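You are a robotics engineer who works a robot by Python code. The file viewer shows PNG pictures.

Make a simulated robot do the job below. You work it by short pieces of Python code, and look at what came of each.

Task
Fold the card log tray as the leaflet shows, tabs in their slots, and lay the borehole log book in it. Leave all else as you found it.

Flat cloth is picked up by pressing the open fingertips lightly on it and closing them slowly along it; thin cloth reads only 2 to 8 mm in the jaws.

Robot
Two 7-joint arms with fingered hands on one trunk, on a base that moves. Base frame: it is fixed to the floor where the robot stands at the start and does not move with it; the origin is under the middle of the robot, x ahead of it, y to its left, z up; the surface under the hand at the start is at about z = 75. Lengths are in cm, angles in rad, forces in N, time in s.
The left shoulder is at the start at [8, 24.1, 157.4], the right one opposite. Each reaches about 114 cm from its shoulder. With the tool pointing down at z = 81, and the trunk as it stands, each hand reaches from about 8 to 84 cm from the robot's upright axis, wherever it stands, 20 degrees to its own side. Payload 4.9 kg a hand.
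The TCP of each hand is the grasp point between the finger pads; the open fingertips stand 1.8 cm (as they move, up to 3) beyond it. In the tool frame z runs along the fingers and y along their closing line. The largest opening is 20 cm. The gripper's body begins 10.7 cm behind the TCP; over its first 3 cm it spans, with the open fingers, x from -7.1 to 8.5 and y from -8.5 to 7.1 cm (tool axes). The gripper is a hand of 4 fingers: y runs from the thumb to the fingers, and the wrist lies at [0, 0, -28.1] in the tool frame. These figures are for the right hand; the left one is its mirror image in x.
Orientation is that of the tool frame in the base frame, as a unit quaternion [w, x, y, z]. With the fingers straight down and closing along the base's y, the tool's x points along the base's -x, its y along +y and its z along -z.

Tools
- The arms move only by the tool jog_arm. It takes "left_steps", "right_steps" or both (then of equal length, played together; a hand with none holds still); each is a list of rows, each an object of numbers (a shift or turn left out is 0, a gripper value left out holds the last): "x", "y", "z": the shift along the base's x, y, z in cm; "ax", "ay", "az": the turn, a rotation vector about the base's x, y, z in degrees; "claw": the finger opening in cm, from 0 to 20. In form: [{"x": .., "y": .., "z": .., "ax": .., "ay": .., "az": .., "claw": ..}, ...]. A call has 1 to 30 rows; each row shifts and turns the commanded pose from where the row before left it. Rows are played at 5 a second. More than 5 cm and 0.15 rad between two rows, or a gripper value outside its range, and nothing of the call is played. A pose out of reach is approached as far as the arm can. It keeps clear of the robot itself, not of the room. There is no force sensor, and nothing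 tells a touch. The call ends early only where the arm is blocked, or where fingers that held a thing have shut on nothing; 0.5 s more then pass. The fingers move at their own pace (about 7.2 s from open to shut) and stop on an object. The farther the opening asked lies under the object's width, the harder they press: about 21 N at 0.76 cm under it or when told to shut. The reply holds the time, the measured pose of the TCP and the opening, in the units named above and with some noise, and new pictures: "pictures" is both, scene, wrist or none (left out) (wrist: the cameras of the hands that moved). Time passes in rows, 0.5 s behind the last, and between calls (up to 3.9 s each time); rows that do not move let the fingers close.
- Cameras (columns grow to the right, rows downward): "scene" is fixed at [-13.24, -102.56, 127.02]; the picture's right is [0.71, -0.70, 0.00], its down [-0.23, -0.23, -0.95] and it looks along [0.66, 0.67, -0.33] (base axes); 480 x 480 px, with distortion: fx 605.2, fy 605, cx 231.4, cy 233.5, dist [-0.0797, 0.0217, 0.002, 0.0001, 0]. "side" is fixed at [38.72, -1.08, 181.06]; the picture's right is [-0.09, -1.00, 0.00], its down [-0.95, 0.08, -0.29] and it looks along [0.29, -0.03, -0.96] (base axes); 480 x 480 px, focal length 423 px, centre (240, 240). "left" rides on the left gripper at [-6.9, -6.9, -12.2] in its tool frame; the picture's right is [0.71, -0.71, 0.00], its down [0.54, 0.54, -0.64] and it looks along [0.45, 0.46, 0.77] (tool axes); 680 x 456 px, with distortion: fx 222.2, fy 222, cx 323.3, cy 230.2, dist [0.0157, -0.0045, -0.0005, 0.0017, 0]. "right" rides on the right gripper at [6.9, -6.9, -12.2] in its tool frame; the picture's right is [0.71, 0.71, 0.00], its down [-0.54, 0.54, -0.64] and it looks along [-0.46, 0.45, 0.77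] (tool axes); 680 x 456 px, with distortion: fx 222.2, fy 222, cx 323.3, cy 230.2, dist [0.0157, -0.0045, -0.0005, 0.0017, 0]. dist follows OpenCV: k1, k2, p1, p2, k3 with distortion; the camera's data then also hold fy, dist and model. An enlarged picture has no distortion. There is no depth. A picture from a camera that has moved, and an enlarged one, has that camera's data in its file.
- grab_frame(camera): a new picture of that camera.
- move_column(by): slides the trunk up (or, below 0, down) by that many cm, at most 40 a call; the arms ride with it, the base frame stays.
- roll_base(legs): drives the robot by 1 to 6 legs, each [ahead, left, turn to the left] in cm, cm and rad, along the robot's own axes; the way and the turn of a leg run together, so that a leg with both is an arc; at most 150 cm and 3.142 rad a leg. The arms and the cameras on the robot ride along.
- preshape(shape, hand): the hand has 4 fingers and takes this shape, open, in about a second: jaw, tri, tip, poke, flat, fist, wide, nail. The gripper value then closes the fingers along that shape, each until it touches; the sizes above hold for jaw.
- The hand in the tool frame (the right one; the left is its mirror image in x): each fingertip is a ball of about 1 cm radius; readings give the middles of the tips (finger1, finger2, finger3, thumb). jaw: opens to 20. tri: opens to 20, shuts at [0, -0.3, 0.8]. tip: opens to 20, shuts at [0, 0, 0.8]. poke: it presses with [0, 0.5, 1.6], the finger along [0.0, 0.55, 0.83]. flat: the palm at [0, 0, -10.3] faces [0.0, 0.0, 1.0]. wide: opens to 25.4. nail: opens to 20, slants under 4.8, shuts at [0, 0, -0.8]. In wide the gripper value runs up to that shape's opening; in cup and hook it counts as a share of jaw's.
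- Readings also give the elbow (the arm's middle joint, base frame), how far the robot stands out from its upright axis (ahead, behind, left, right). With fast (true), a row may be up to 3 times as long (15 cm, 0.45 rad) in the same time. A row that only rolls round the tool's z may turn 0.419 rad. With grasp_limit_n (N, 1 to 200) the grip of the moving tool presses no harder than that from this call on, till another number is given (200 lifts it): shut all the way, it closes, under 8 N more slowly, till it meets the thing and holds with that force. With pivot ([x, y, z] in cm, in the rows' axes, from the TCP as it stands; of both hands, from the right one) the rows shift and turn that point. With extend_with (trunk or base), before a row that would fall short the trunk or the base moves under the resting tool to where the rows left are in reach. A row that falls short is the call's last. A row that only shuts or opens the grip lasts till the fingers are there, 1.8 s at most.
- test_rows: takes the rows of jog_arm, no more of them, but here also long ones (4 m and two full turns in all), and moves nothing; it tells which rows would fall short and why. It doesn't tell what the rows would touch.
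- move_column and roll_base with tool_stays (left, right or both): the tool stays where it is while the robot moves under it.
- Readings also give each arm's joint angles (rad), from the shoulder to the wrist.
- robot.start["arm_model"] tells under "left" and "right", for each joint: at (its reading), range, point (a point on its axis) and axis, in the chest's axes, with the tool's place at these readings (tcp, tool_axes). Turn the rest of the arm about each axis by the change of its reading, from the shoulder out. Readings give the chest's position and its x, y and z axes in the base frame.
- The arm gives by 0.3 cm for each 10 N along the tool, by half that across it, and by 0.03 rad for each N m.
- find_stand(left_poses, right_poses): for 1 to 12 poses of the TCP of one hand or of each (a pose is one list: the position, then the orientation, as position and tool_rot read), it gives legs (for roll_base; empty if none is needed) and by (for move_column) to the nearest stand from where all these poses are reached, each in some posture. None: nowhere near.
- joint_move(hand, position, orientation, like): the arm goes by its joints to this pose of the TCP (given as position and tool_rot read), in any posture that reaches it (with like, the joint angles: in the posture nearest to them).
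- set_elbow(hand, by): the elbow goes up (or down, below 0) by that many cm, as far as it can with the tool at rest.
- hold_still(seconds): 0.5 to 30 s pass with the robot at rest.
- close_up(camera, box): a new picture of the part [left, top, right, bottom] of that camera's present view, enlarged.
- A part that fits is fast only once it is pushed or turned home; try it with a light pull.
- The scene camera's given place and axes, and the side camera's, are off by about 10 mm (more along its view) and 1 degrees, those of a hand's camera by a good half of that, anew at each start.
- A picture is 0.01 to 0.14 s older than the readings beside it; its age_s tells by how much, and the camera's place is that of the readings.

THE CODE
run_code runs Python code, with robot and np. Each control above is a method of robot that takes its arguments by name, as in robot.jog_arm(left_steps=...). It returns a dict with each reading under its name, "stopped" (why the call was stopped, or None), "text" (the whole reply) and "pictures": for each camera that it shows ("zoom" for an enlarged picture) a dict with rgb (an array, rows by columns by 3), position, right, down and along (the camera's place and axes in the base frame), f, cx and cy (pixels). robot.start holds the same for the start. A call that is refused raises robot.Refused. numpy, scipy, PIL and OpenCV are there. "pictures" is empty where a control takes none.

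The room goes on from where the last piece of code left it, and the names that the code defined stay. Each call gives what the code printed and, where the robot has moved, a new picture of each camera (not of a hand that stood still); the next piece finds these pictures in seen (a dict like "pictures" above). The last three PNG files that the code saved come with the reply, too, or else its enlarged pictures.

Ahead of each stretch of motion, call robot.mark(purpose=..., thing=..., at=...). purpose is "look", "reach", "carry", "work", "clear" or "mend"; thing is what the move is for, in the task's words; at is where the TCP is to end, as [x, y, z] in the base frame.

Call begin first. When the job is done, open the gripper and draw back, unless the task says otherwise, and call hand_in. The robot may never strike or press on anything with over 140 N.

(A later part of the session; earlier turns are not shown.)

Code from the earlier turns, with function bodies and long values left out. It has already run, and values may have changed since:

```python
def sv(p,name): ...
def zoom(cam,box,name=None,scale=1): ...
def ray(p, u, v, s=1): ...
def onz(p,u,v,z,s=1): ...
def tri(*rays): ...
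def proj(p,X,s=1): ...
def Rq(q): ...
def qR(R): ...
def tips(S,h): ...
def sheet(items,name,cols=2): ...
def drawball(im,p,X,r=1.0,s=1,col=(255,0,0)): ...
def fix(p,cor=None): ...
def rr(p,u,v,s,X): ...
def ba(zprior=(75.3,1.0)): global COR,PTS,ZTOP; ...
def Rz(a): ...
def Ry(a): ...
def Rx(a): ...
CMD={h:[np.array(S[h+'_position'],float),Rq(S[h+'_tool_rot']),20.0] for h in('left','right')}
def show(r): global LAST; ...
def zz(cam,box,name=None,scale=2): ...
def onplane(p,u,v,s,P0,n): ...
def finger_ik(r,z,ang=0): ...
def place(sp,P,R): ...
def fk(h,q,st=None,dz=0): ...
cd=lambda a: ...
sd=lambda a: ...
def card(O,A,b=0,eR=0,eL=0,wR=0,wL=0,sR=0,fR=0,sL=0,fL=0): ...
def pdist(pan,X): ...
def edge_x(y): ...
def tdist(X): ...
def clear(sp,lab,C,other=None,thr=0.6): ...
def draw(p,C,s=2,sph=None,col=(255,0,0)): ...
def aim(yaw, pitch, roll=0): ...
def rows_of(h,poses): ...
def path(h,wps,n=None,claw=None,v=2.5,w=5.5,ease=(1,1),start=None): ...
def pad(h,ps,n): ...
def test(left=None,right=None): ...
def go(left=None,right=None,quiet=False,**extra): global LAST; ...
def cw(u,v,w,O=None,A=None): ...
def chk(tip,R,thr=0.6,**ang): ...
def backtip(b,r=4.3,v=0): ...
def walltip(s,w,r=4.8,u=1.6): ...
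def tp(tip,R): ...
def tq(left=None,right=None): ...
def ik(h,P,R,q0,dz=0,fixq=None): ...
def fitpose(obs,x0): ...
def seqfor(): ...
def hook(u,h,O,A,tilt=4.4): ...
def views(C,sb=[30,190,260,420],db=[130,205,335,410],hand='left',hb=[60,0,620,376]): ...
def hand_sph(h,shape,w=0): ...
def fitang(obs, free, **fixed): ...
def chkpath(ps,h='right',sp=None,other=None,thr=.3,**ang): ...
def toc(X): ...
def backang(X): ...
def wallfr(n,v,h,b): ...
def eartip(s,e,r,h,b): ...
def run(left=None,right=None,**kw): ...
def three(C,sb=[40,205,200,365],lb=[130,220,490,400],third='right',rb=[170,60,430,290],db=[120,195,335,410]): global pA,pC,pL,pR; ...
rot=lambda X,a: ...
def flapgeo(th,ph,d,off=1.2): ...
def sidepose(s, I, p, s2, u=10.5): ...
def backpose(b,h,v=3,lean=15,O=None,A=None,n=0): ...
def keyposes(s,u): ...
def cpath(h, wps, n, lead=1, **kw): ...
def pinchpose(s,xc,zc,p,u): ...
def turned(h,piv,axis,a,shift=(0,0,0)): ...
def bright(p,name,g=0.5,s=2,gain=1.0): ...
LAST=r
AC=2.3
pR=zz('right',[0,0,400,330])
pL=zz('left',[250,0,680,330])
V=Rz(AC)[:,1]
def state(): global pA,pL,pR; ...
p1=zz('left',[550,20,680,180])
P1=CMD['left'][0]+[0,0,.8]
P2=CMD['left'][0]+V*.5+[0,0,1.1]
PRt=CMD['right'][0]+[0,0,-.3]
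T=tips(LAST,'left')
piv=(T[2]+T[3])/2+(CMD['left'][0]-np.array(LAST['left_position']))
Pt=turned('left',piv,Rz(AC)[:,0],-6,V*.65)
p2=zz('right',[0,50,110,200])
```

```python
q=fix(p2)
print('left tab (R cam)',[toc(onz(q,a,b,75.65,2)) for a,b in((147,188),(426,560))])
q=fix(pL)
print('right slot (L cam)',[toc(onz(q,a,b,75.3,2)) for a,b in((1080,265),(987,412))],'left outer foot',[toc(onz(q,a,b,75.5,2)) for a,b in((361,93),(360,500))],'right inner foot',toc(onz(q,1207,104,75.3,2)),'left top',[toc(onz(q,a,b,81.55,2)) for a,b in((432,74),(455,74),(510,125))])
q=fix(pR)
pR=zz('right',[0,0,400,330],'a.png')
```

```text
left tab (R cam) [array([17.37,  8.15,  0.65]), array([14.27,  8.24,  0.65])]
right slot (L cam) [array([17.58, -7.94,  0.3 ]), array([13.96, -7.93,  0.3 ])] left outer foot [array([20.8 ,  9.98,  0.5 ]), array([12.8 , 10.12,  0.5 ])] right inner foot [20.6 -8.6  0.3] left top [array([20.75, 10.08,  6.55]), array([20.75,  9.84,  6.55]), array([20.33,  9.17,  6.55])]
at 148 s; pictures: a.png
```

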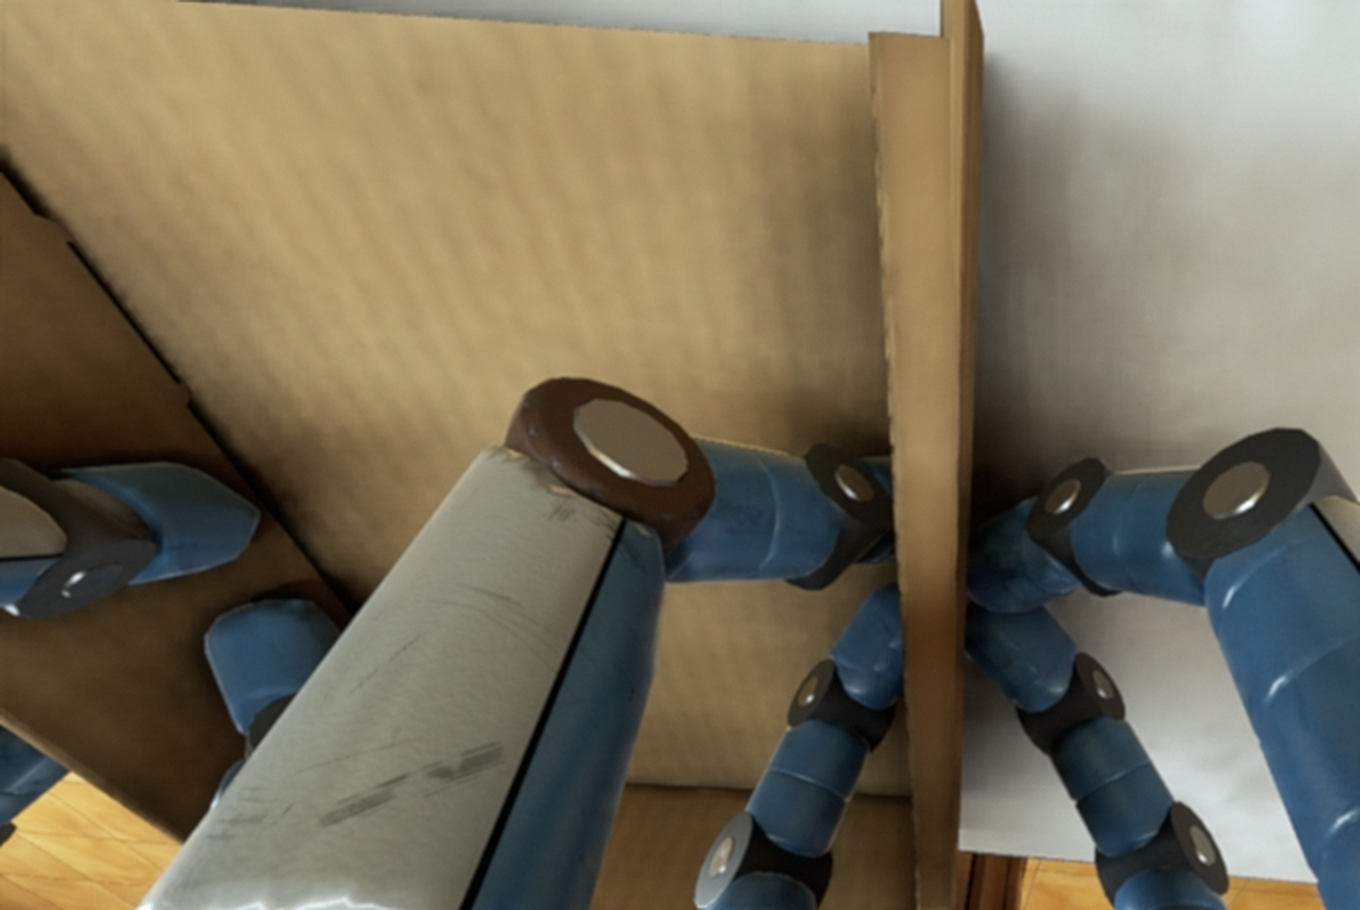

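```python
Pt=CMD['left'][0]+V*.7+[0,0,.1]
robot.mark(purpose='work',thing='left inner flap, tabs into their slots',at=[float(x) for x in Pt])
r=run(left=path('left',[(Pt,None)],4))
state()
p2=zz('right',[0,50,110,200]); bright(p2,'a.png',.8,2,1.3)
```

```text
t 149.4 stopped None
left [66.46  9.49 78.1 ] err [ 0.21 -1.4  -0.09] rot [-0.7  -0.14 -0.38] w 4.24 q [-0.92, 1.124, 2.009, 1.374, -1.028, -1.18, 1.674] elb [35.04, -5.11, 126.26]
   tips [[-0.93, -0.13, -0.32], [0.22, 0.88, -0.26], [2.15, -0.69, 0.36], [0.0, -2.85, 0.65]]
right [ 67.82 -10.15  76.91] err [0.08 0.98 0.16] rot [ 0.54 -0.24  0.69] w 3.93 q [-0.209, 0.351, 0.0, 1.283, 0.044, -1.62, 2.492] elb [27.01, -20.1, 106.97]
   tips [[0.91, -0.19, -0.19], [-0.23, 0.75, -0.26], [-2.25, -0.7, 0.32], [0.04, -2.59, 0.62]]
left [array([11.3 , 11.4 ,  3.33]), array([ 9.78, 11.3 ,  3.28]), array([9.51, 8.76, 3.05]), array([12.55,  8.69,  2.77])]
right [array([11.92, -9.37,  2.08]), array([10.44, -9.29,  2.15]), array([ 9.95, -6.83,  1.68]), array([12.92, -6.99,  1.38])]
at 149 s; pictures: scene, left, side, b.png, c.png, a.png
```

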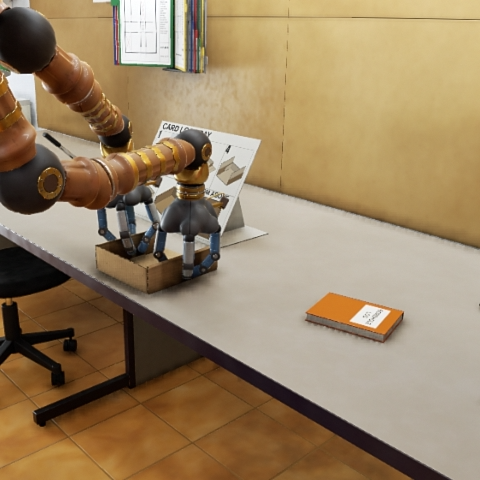

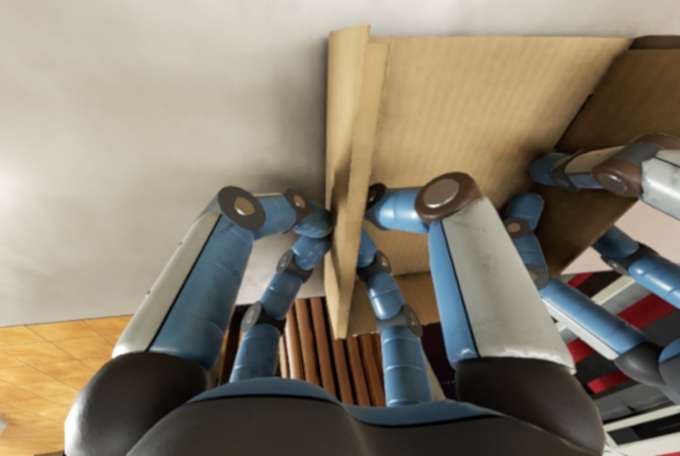

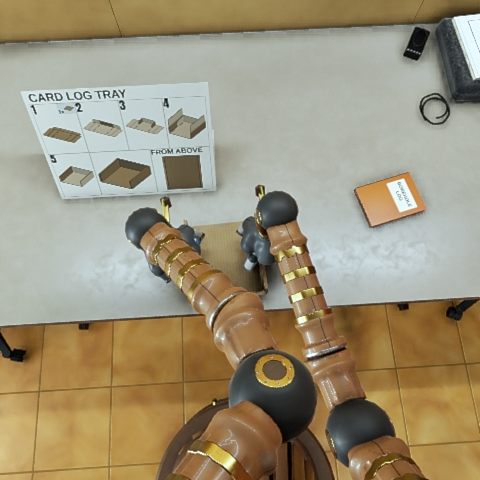

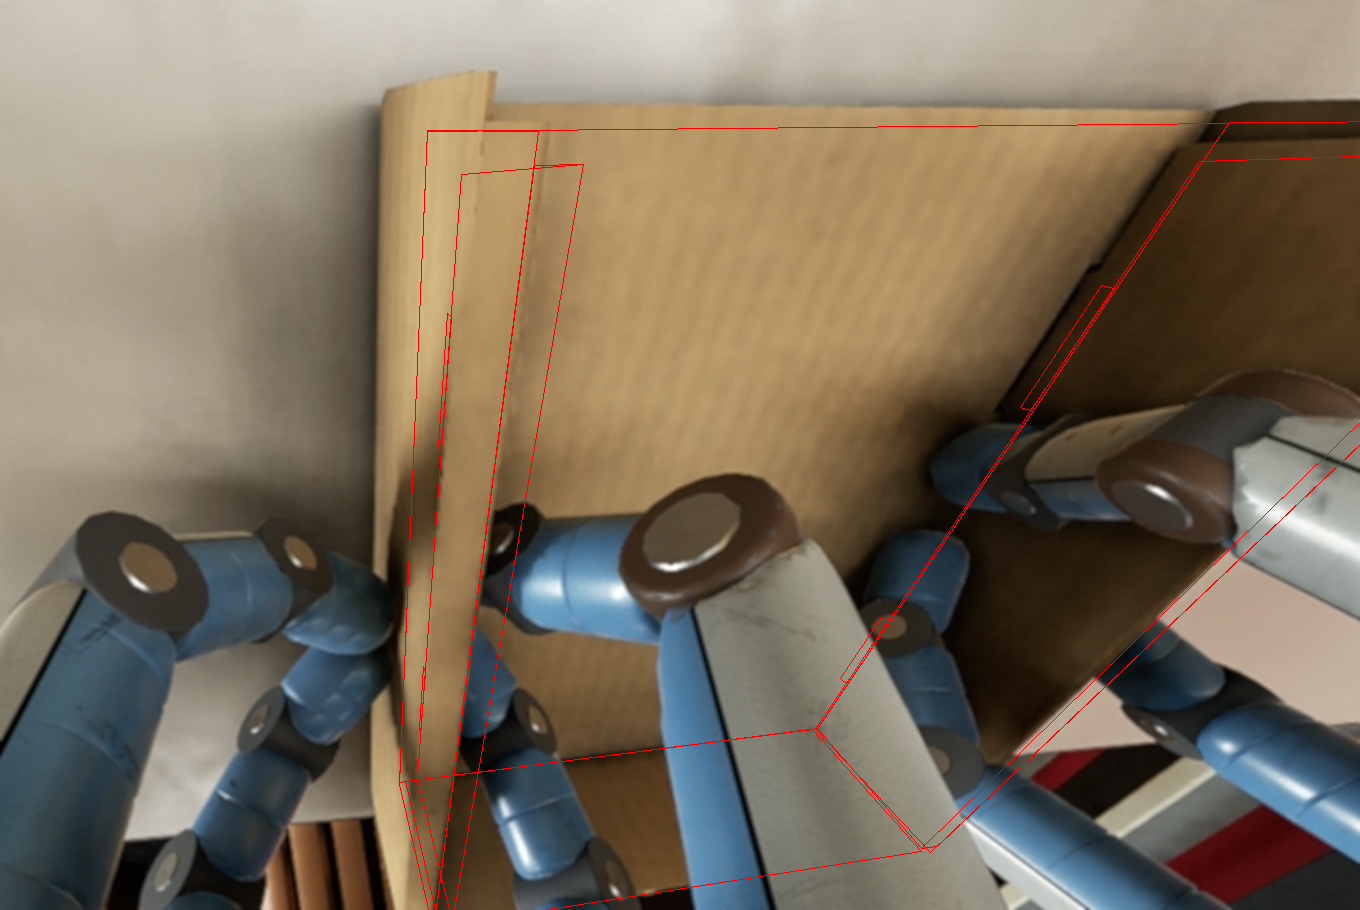

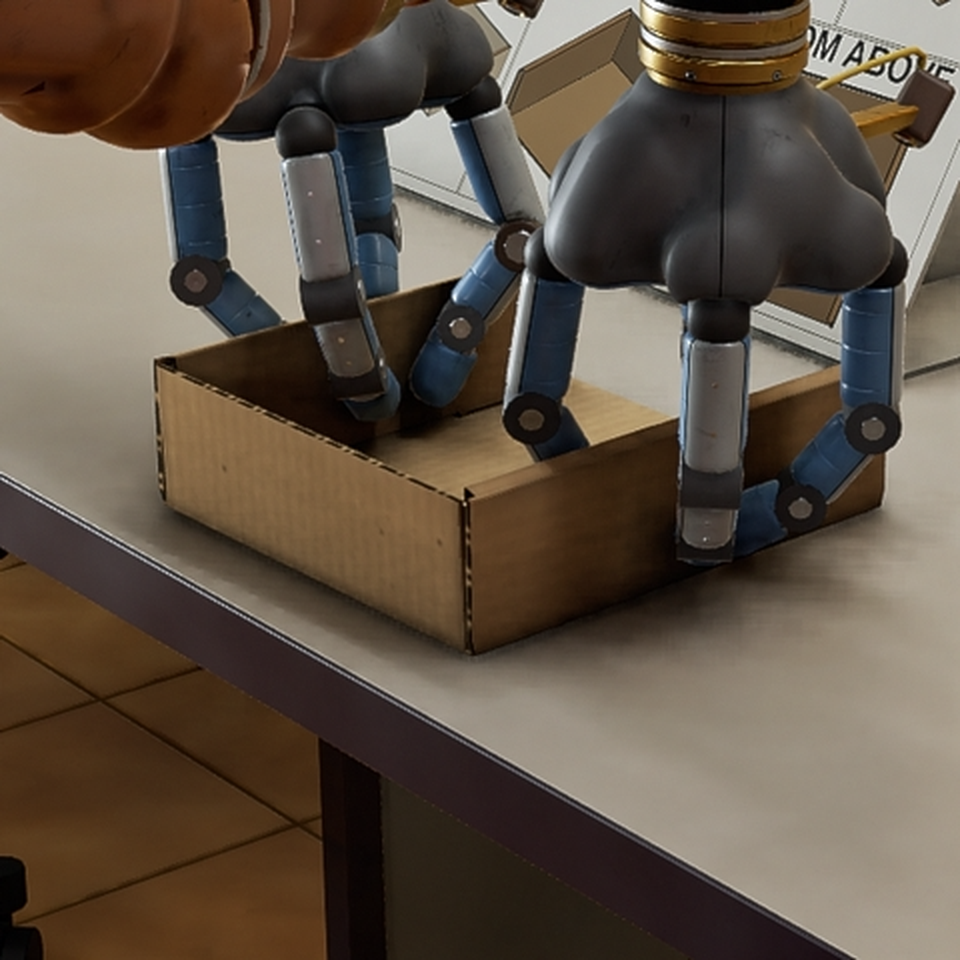

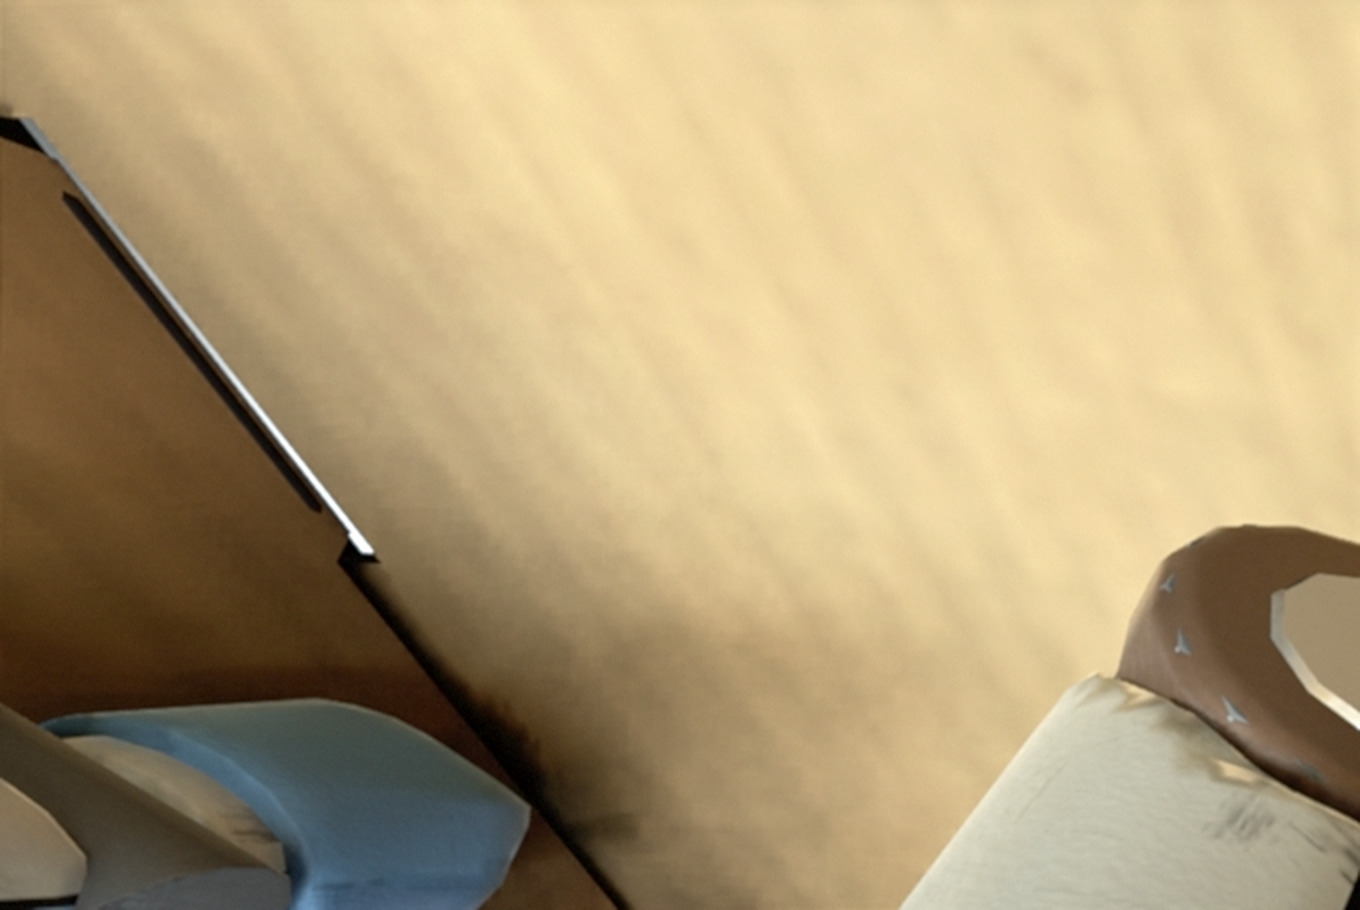

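```python
P1=CMD['left'][0]-V*.3+[0,0,-.85]; P2=CMD['left'][0]-V*1.3+[0,0,-.95]
Q1=CMD['right'][0]+V*.2+[0,0,-.1]; Q2=CMD['right'][0]+V*.8+[0,0,-.15]
robot.mark(purpose='work',thing='left tabs, pressed home in their slots',at=[float(x) for x in P2])
r=run(left=path('left',[(P1,None),(P2,None)],6),right=path('right',[(Q1,None),(Q2,None)],6))
state()
p2=zz('right',[0,50,110,200]); bright(p2,'a.png',.8,2,1.3)
p1=zz('left',[530,20,660,180]); bright(p1,'b.png',.7,2,1.5)
```

```text
t 151.0 stopped None
left [66.51  9.06 77.6 ] err [ 0.21 -0.53  0.36] rot [-0.26 -0.29 -0.11] w 4.09 q [-0.922, 1.115, 2.007, 1.353, -1.033, -1.164, 1.702] elb [35.13, -5.14, 126.3]
   tips [[-1.17, 0.02, -0.23], [-0.13, 1.13, -0.23], [1.89, -0.42, 0.16], [-0.02, -2.3, 0.35]]
right [67.87 -9.97 76.7 ] err [0.16 0.36 0.1 ] rot [ 0.18 -0.22  0.55] w 3.8 q [-0.216, 0.354, 0.0, 1.272, 0.037, -1.616, 2.505] elb [26.89, -19.86, 106.91]
   tips [[0.98, 0.0, -0.04], [-0.1, 1.04, -0.19], [-2.07, -0.34, 0.44], [0.01, -2.41, 0.5]]
left [array([11.4 , 11.23,  2.71]), array([ 9.88, 11.28,  2.7 ]), array([9.54, 8.73, 2.67]), array([12.22,  8.71,  2.49])]
right [array([11.9 , -9.38,  1.72]), array([10.4 , -9.4 ,  1.86]), array([ 9.9 , -7.03,  1.32]), array([12.83, -6.93,  1.27])]
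at 151 s; pictures: scene, left, side, c.png, a.png, b.png
```

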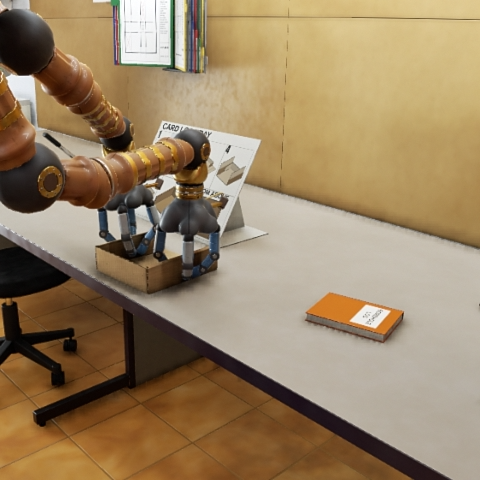

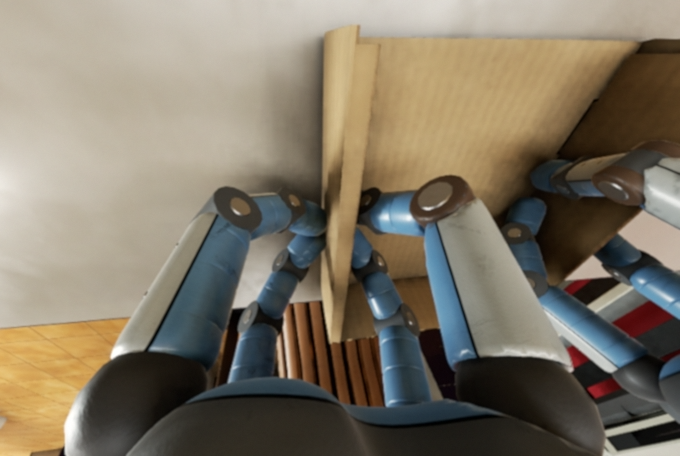

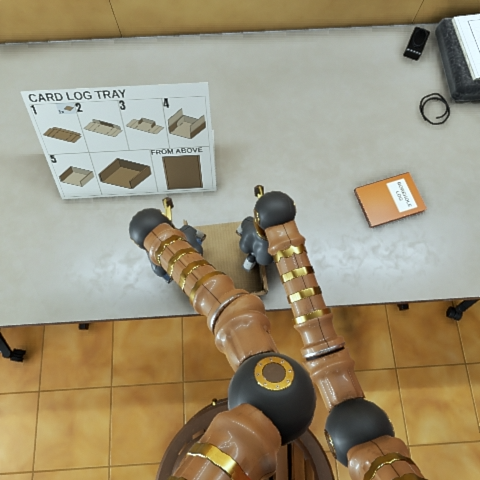

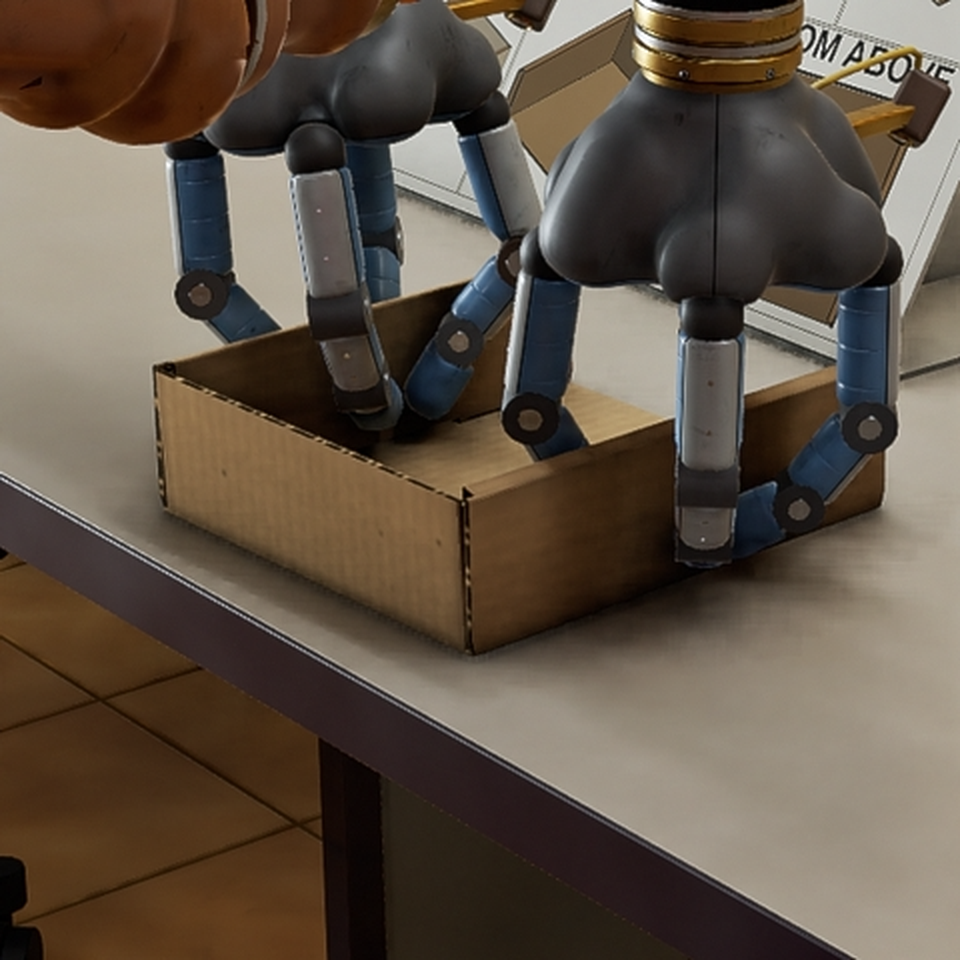

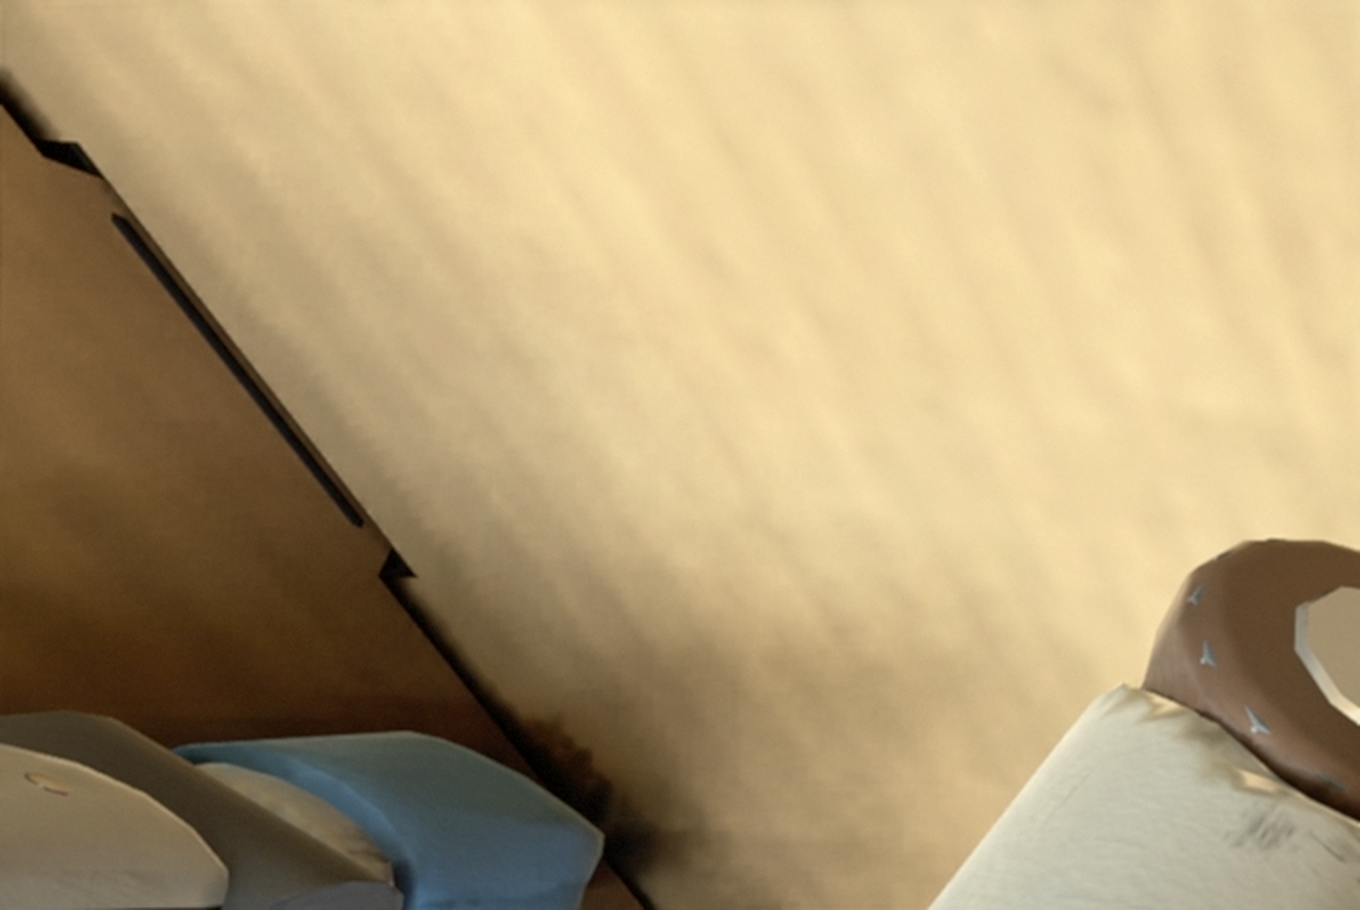

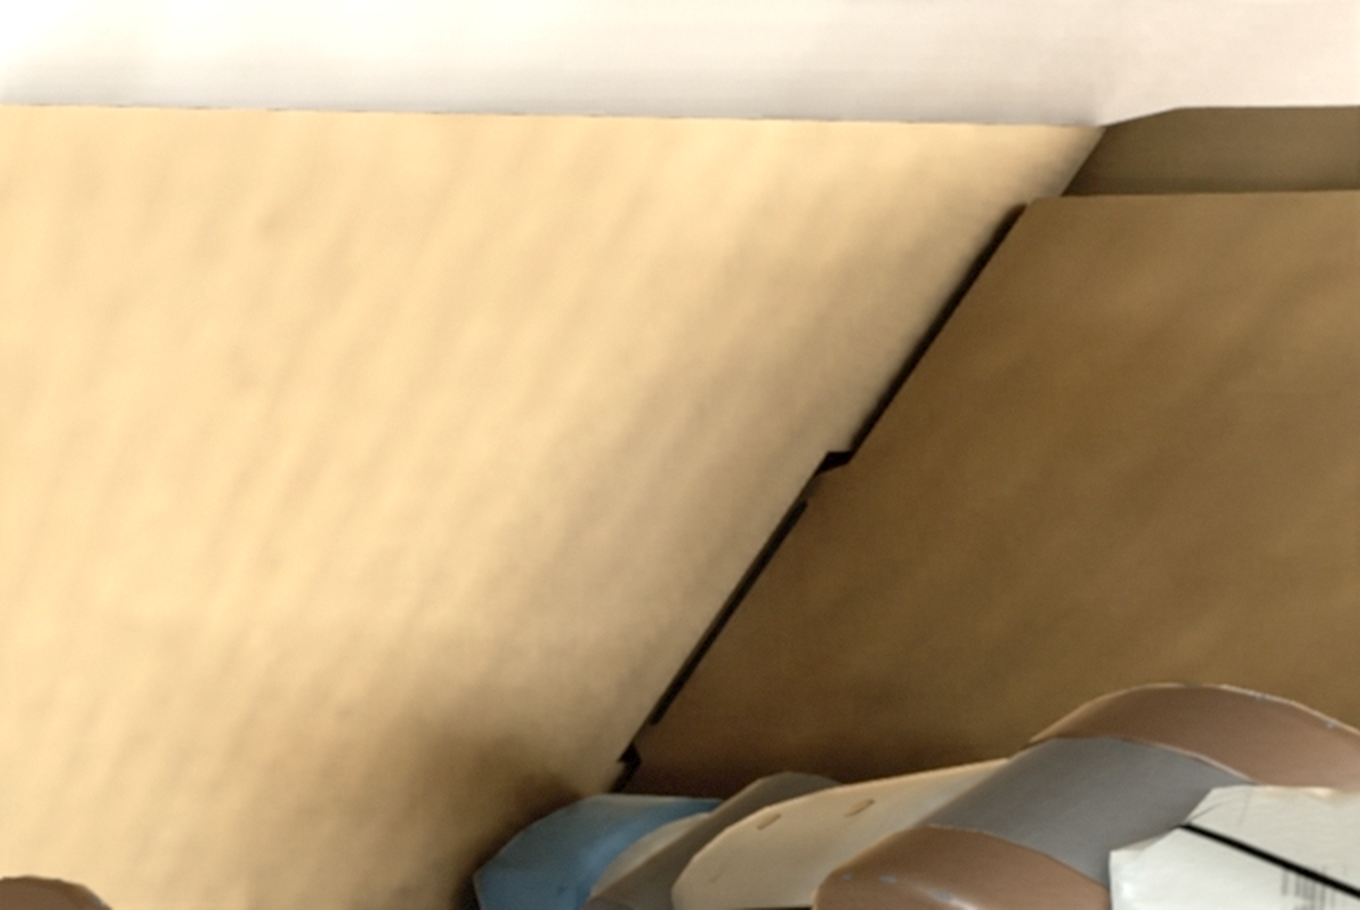

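```python
P1=CMD['left'][0]-V*.8+[0,0,.4]; Q1=CMD['right'][0]+V*.85+[0,0,.7]
robot.mark(purpose='clear',thing='side walls of the tray',at=[float(x) for x in Q1])
L=[(CMD['left'][0]-V*.4,CMD['left'][1],4.0)]; Rr=[(CMD['right'][0]+V*.35,CMD['right'][1],4.0)]
L+=path('left',[(P1,None)],5,claw=4.0,start=L[0]); Rr+=path('right',[(Q1,None)],5,claw=4.0,start=Rr[0])
r=run(left=L,right=Rr)
state()
p2=zz('right',[0,50,110,200]); bright(p2,'a.png',.8,2,1.3)
p1=zz('left',[520,20,650,180]); bright(p1,'b.png',.7,2,1.5)
```

```text
t 152.7 stopped None
left [66.35  8.81 77.55] err [ 0.01  0.02 -0.09] rot [ 0.32 -0.15  0.09] w 4.0 q [-0.932, 1.117, 2.009, 1.36, -1.038, -1.162, 1.712] elb [34.58, -5.45, 126.4]
   tips [[-1.35, 0.14, -0.03], [-0.21, 1.4, -0.06], [1.76, -0.43, 0.12], [-0.02, -2.3, 0.35]]
right [67.76 -9.73 77.31] err [ 0.09 -0.25  0.01] rot [-0.21  0.06 -0.03] w 3.88 q [-0.223, 0.356, 0.0, 1.281, 0.031, -1.63, 2.519] elb [27.14, -19.79, 107.12]
   tips [[1.36, 0.09, -0.03], [-0.01, 1.24, 0.03], [-2.21, -0.41, 0.39], [0.0, -2.54, 0.55]]
left [array([11.27, 11.17,  2.44]), array([ 9.57, 11.26,  2.45]), array([9.48, 8.57, 2.64]), array([12.06,  8.48,  2.42])]
right [array([12.  , -9.47,  2.31]), array([10.22, -9.35,  2.25]), array([ 9.76, -6.63,  1.98]), array([12.83, -6.61,  1.81])]
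at 153 s; pictures: scene, right, side, c.png, a.png, b.png
```

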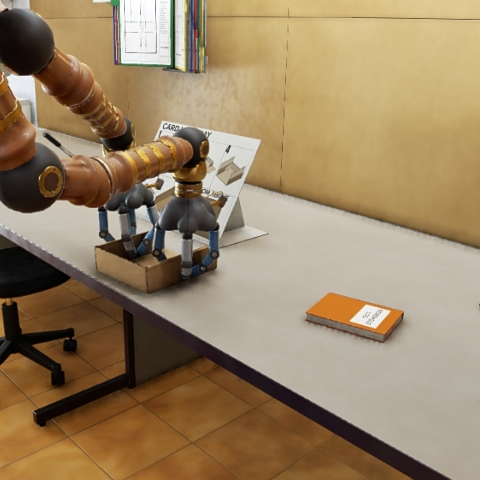

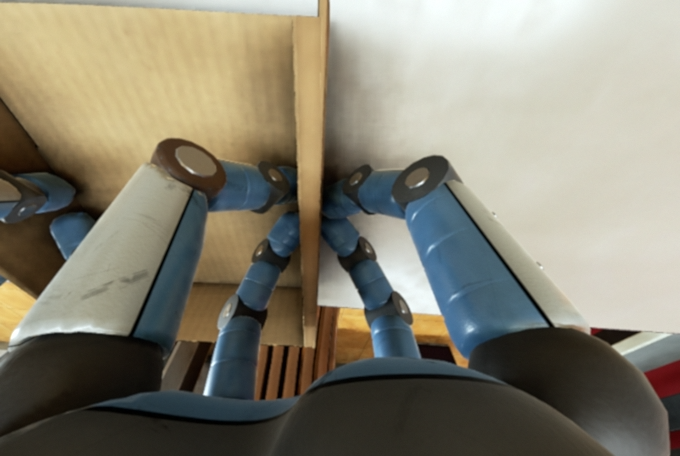

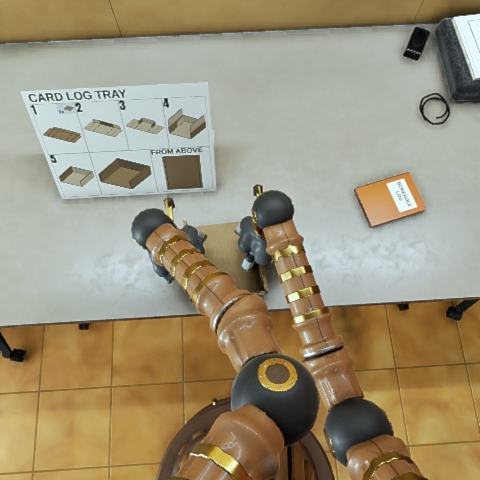

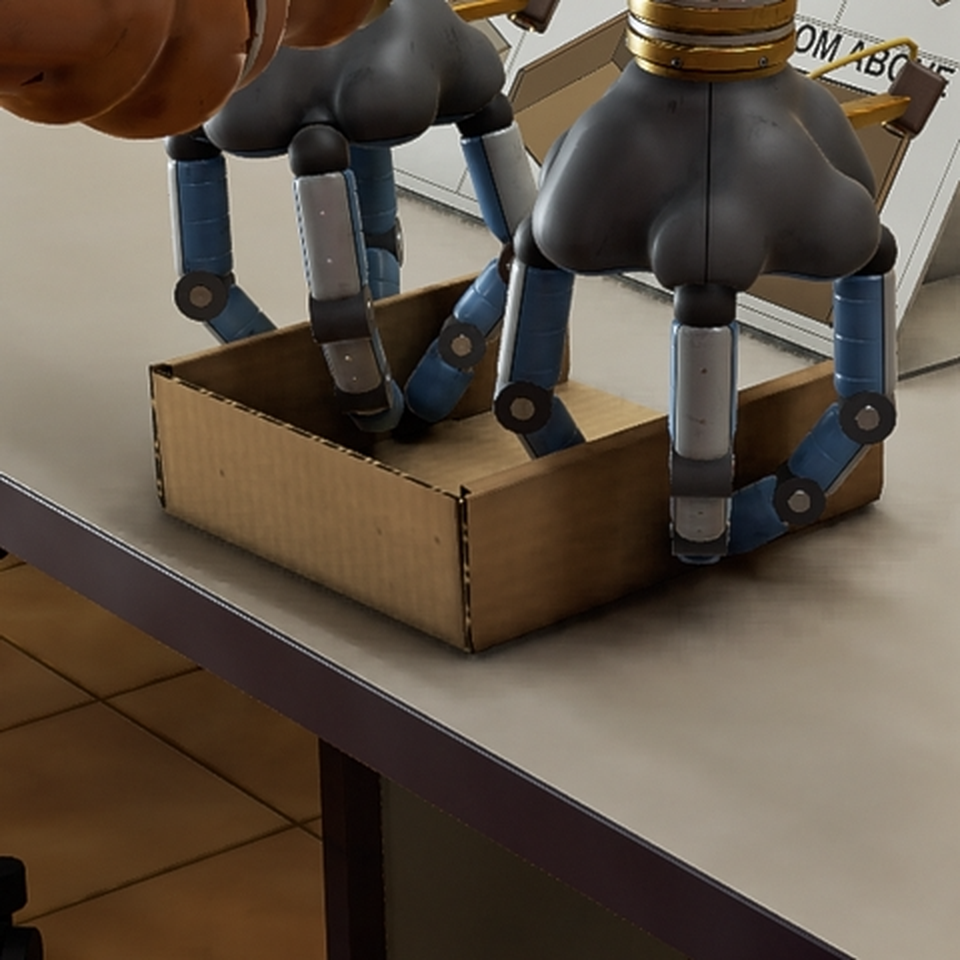

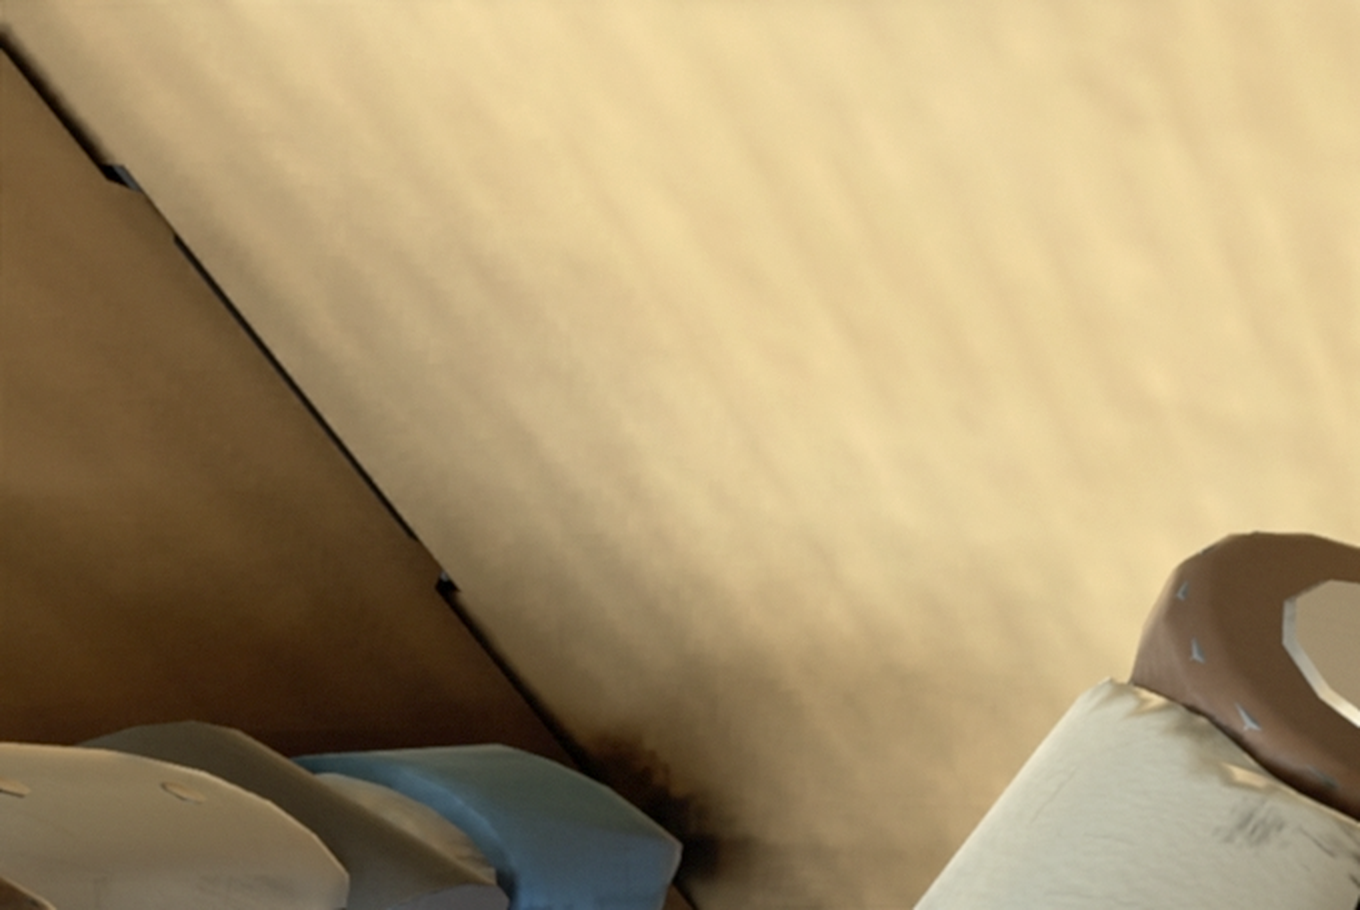

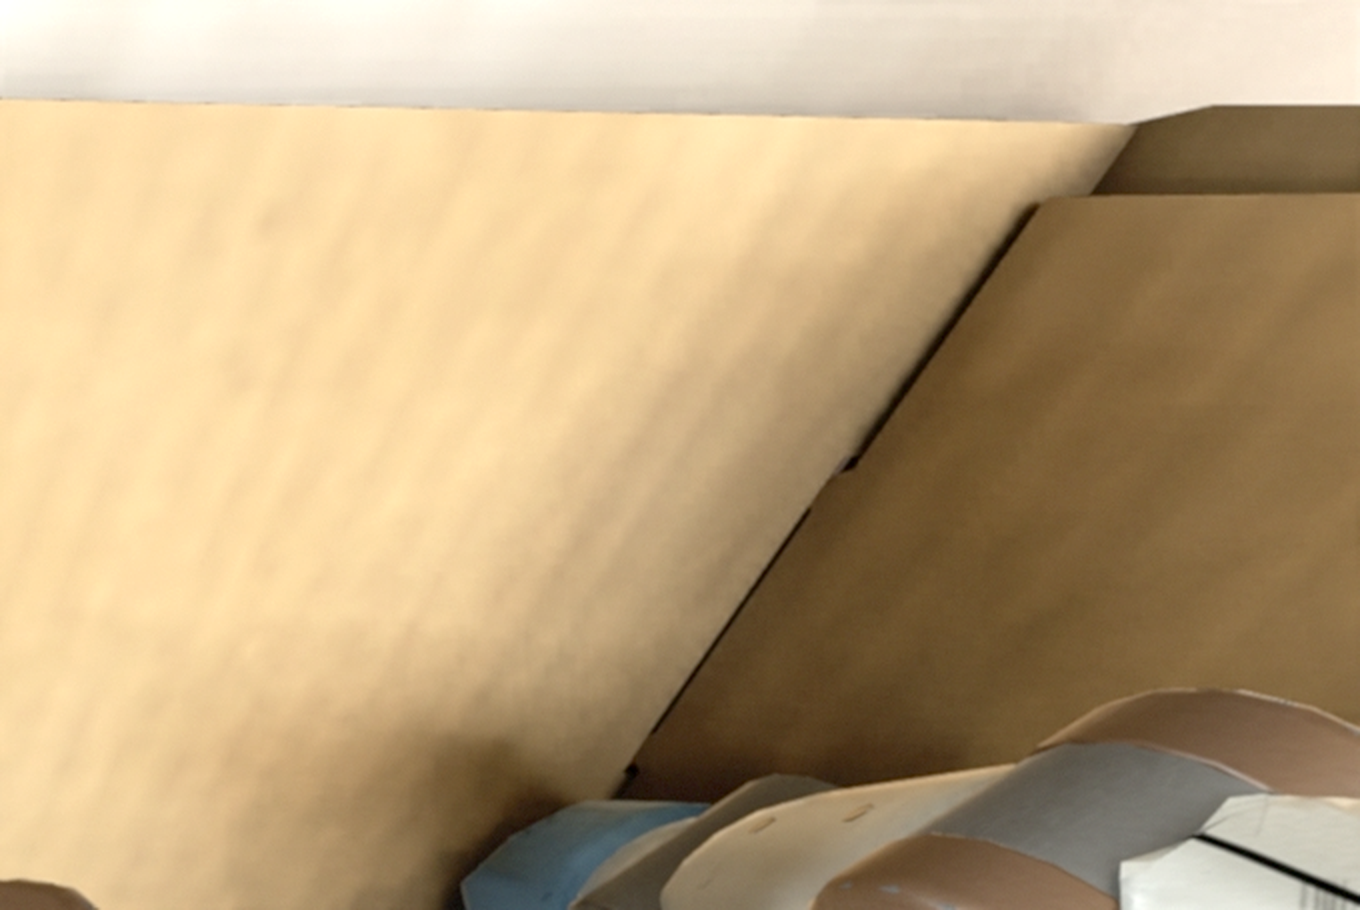

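```python
r=run(left=[(CMD['left'][0],CMD['left'][1],5.5)],right=[(CMD['right'][0],CMD['right'][1],5.5)])
state()
p2=zz('right',[0,50,110,200]); bright(p2,'a.png',.8,2,1.3)
p1=zz('left',[520,20,650,180]); bright(p1,'b.png',.7,2,1.5)
```

```text
t 154.4 stopped None
left [66.36  8.61 77.66] err [ 0.02 -0.18  0.02] rot [-0.   -0.29  0.14] w 5.46 q [-0.934, 1.119, 2.009, 1.361, -1.035, -1.164, 1.71] elb [34.58, -5.45, 126.4]
   tips [[-3.74, 0.01, 0.79], [0.01, 3.67, 0.76], [3.65, -0.08, 0.81], [0.01, -3.7, 0.78]]
right [67.89 -9.4  77.24] err [ 0.22  0.08 -0.06] rot [-0.1   0.01  0.08] w 5.56 q [-0.225, 0.36, -0.002, 1.278, 0.033, -1.628, 2.519] elb [27.31, -19.52, 107.09]
   tips [[3.7, -0.04, 0.84], [-0.01, 3.65, 0.86], [-3.71, -0.01, 0.75], [0.03, -3.7, 0.82]]
left [array([13.05, 12.44,  1.52]), array([ 7.81, 12.37,  1.53]), array([7.9 , 7.19, 2.21]), array([13.03,  7.22,  2.27])]
right [array([ 13.93, -10.63,   1.31]), array([  8.7 , -10.75,   1.3 ]), array([ 8.54, -5.55,  1.58]), array([13.79, -5.45,  1.51])]
at 154 s; pictures: scene, right, left, side, c.png, a.png, b.png
```

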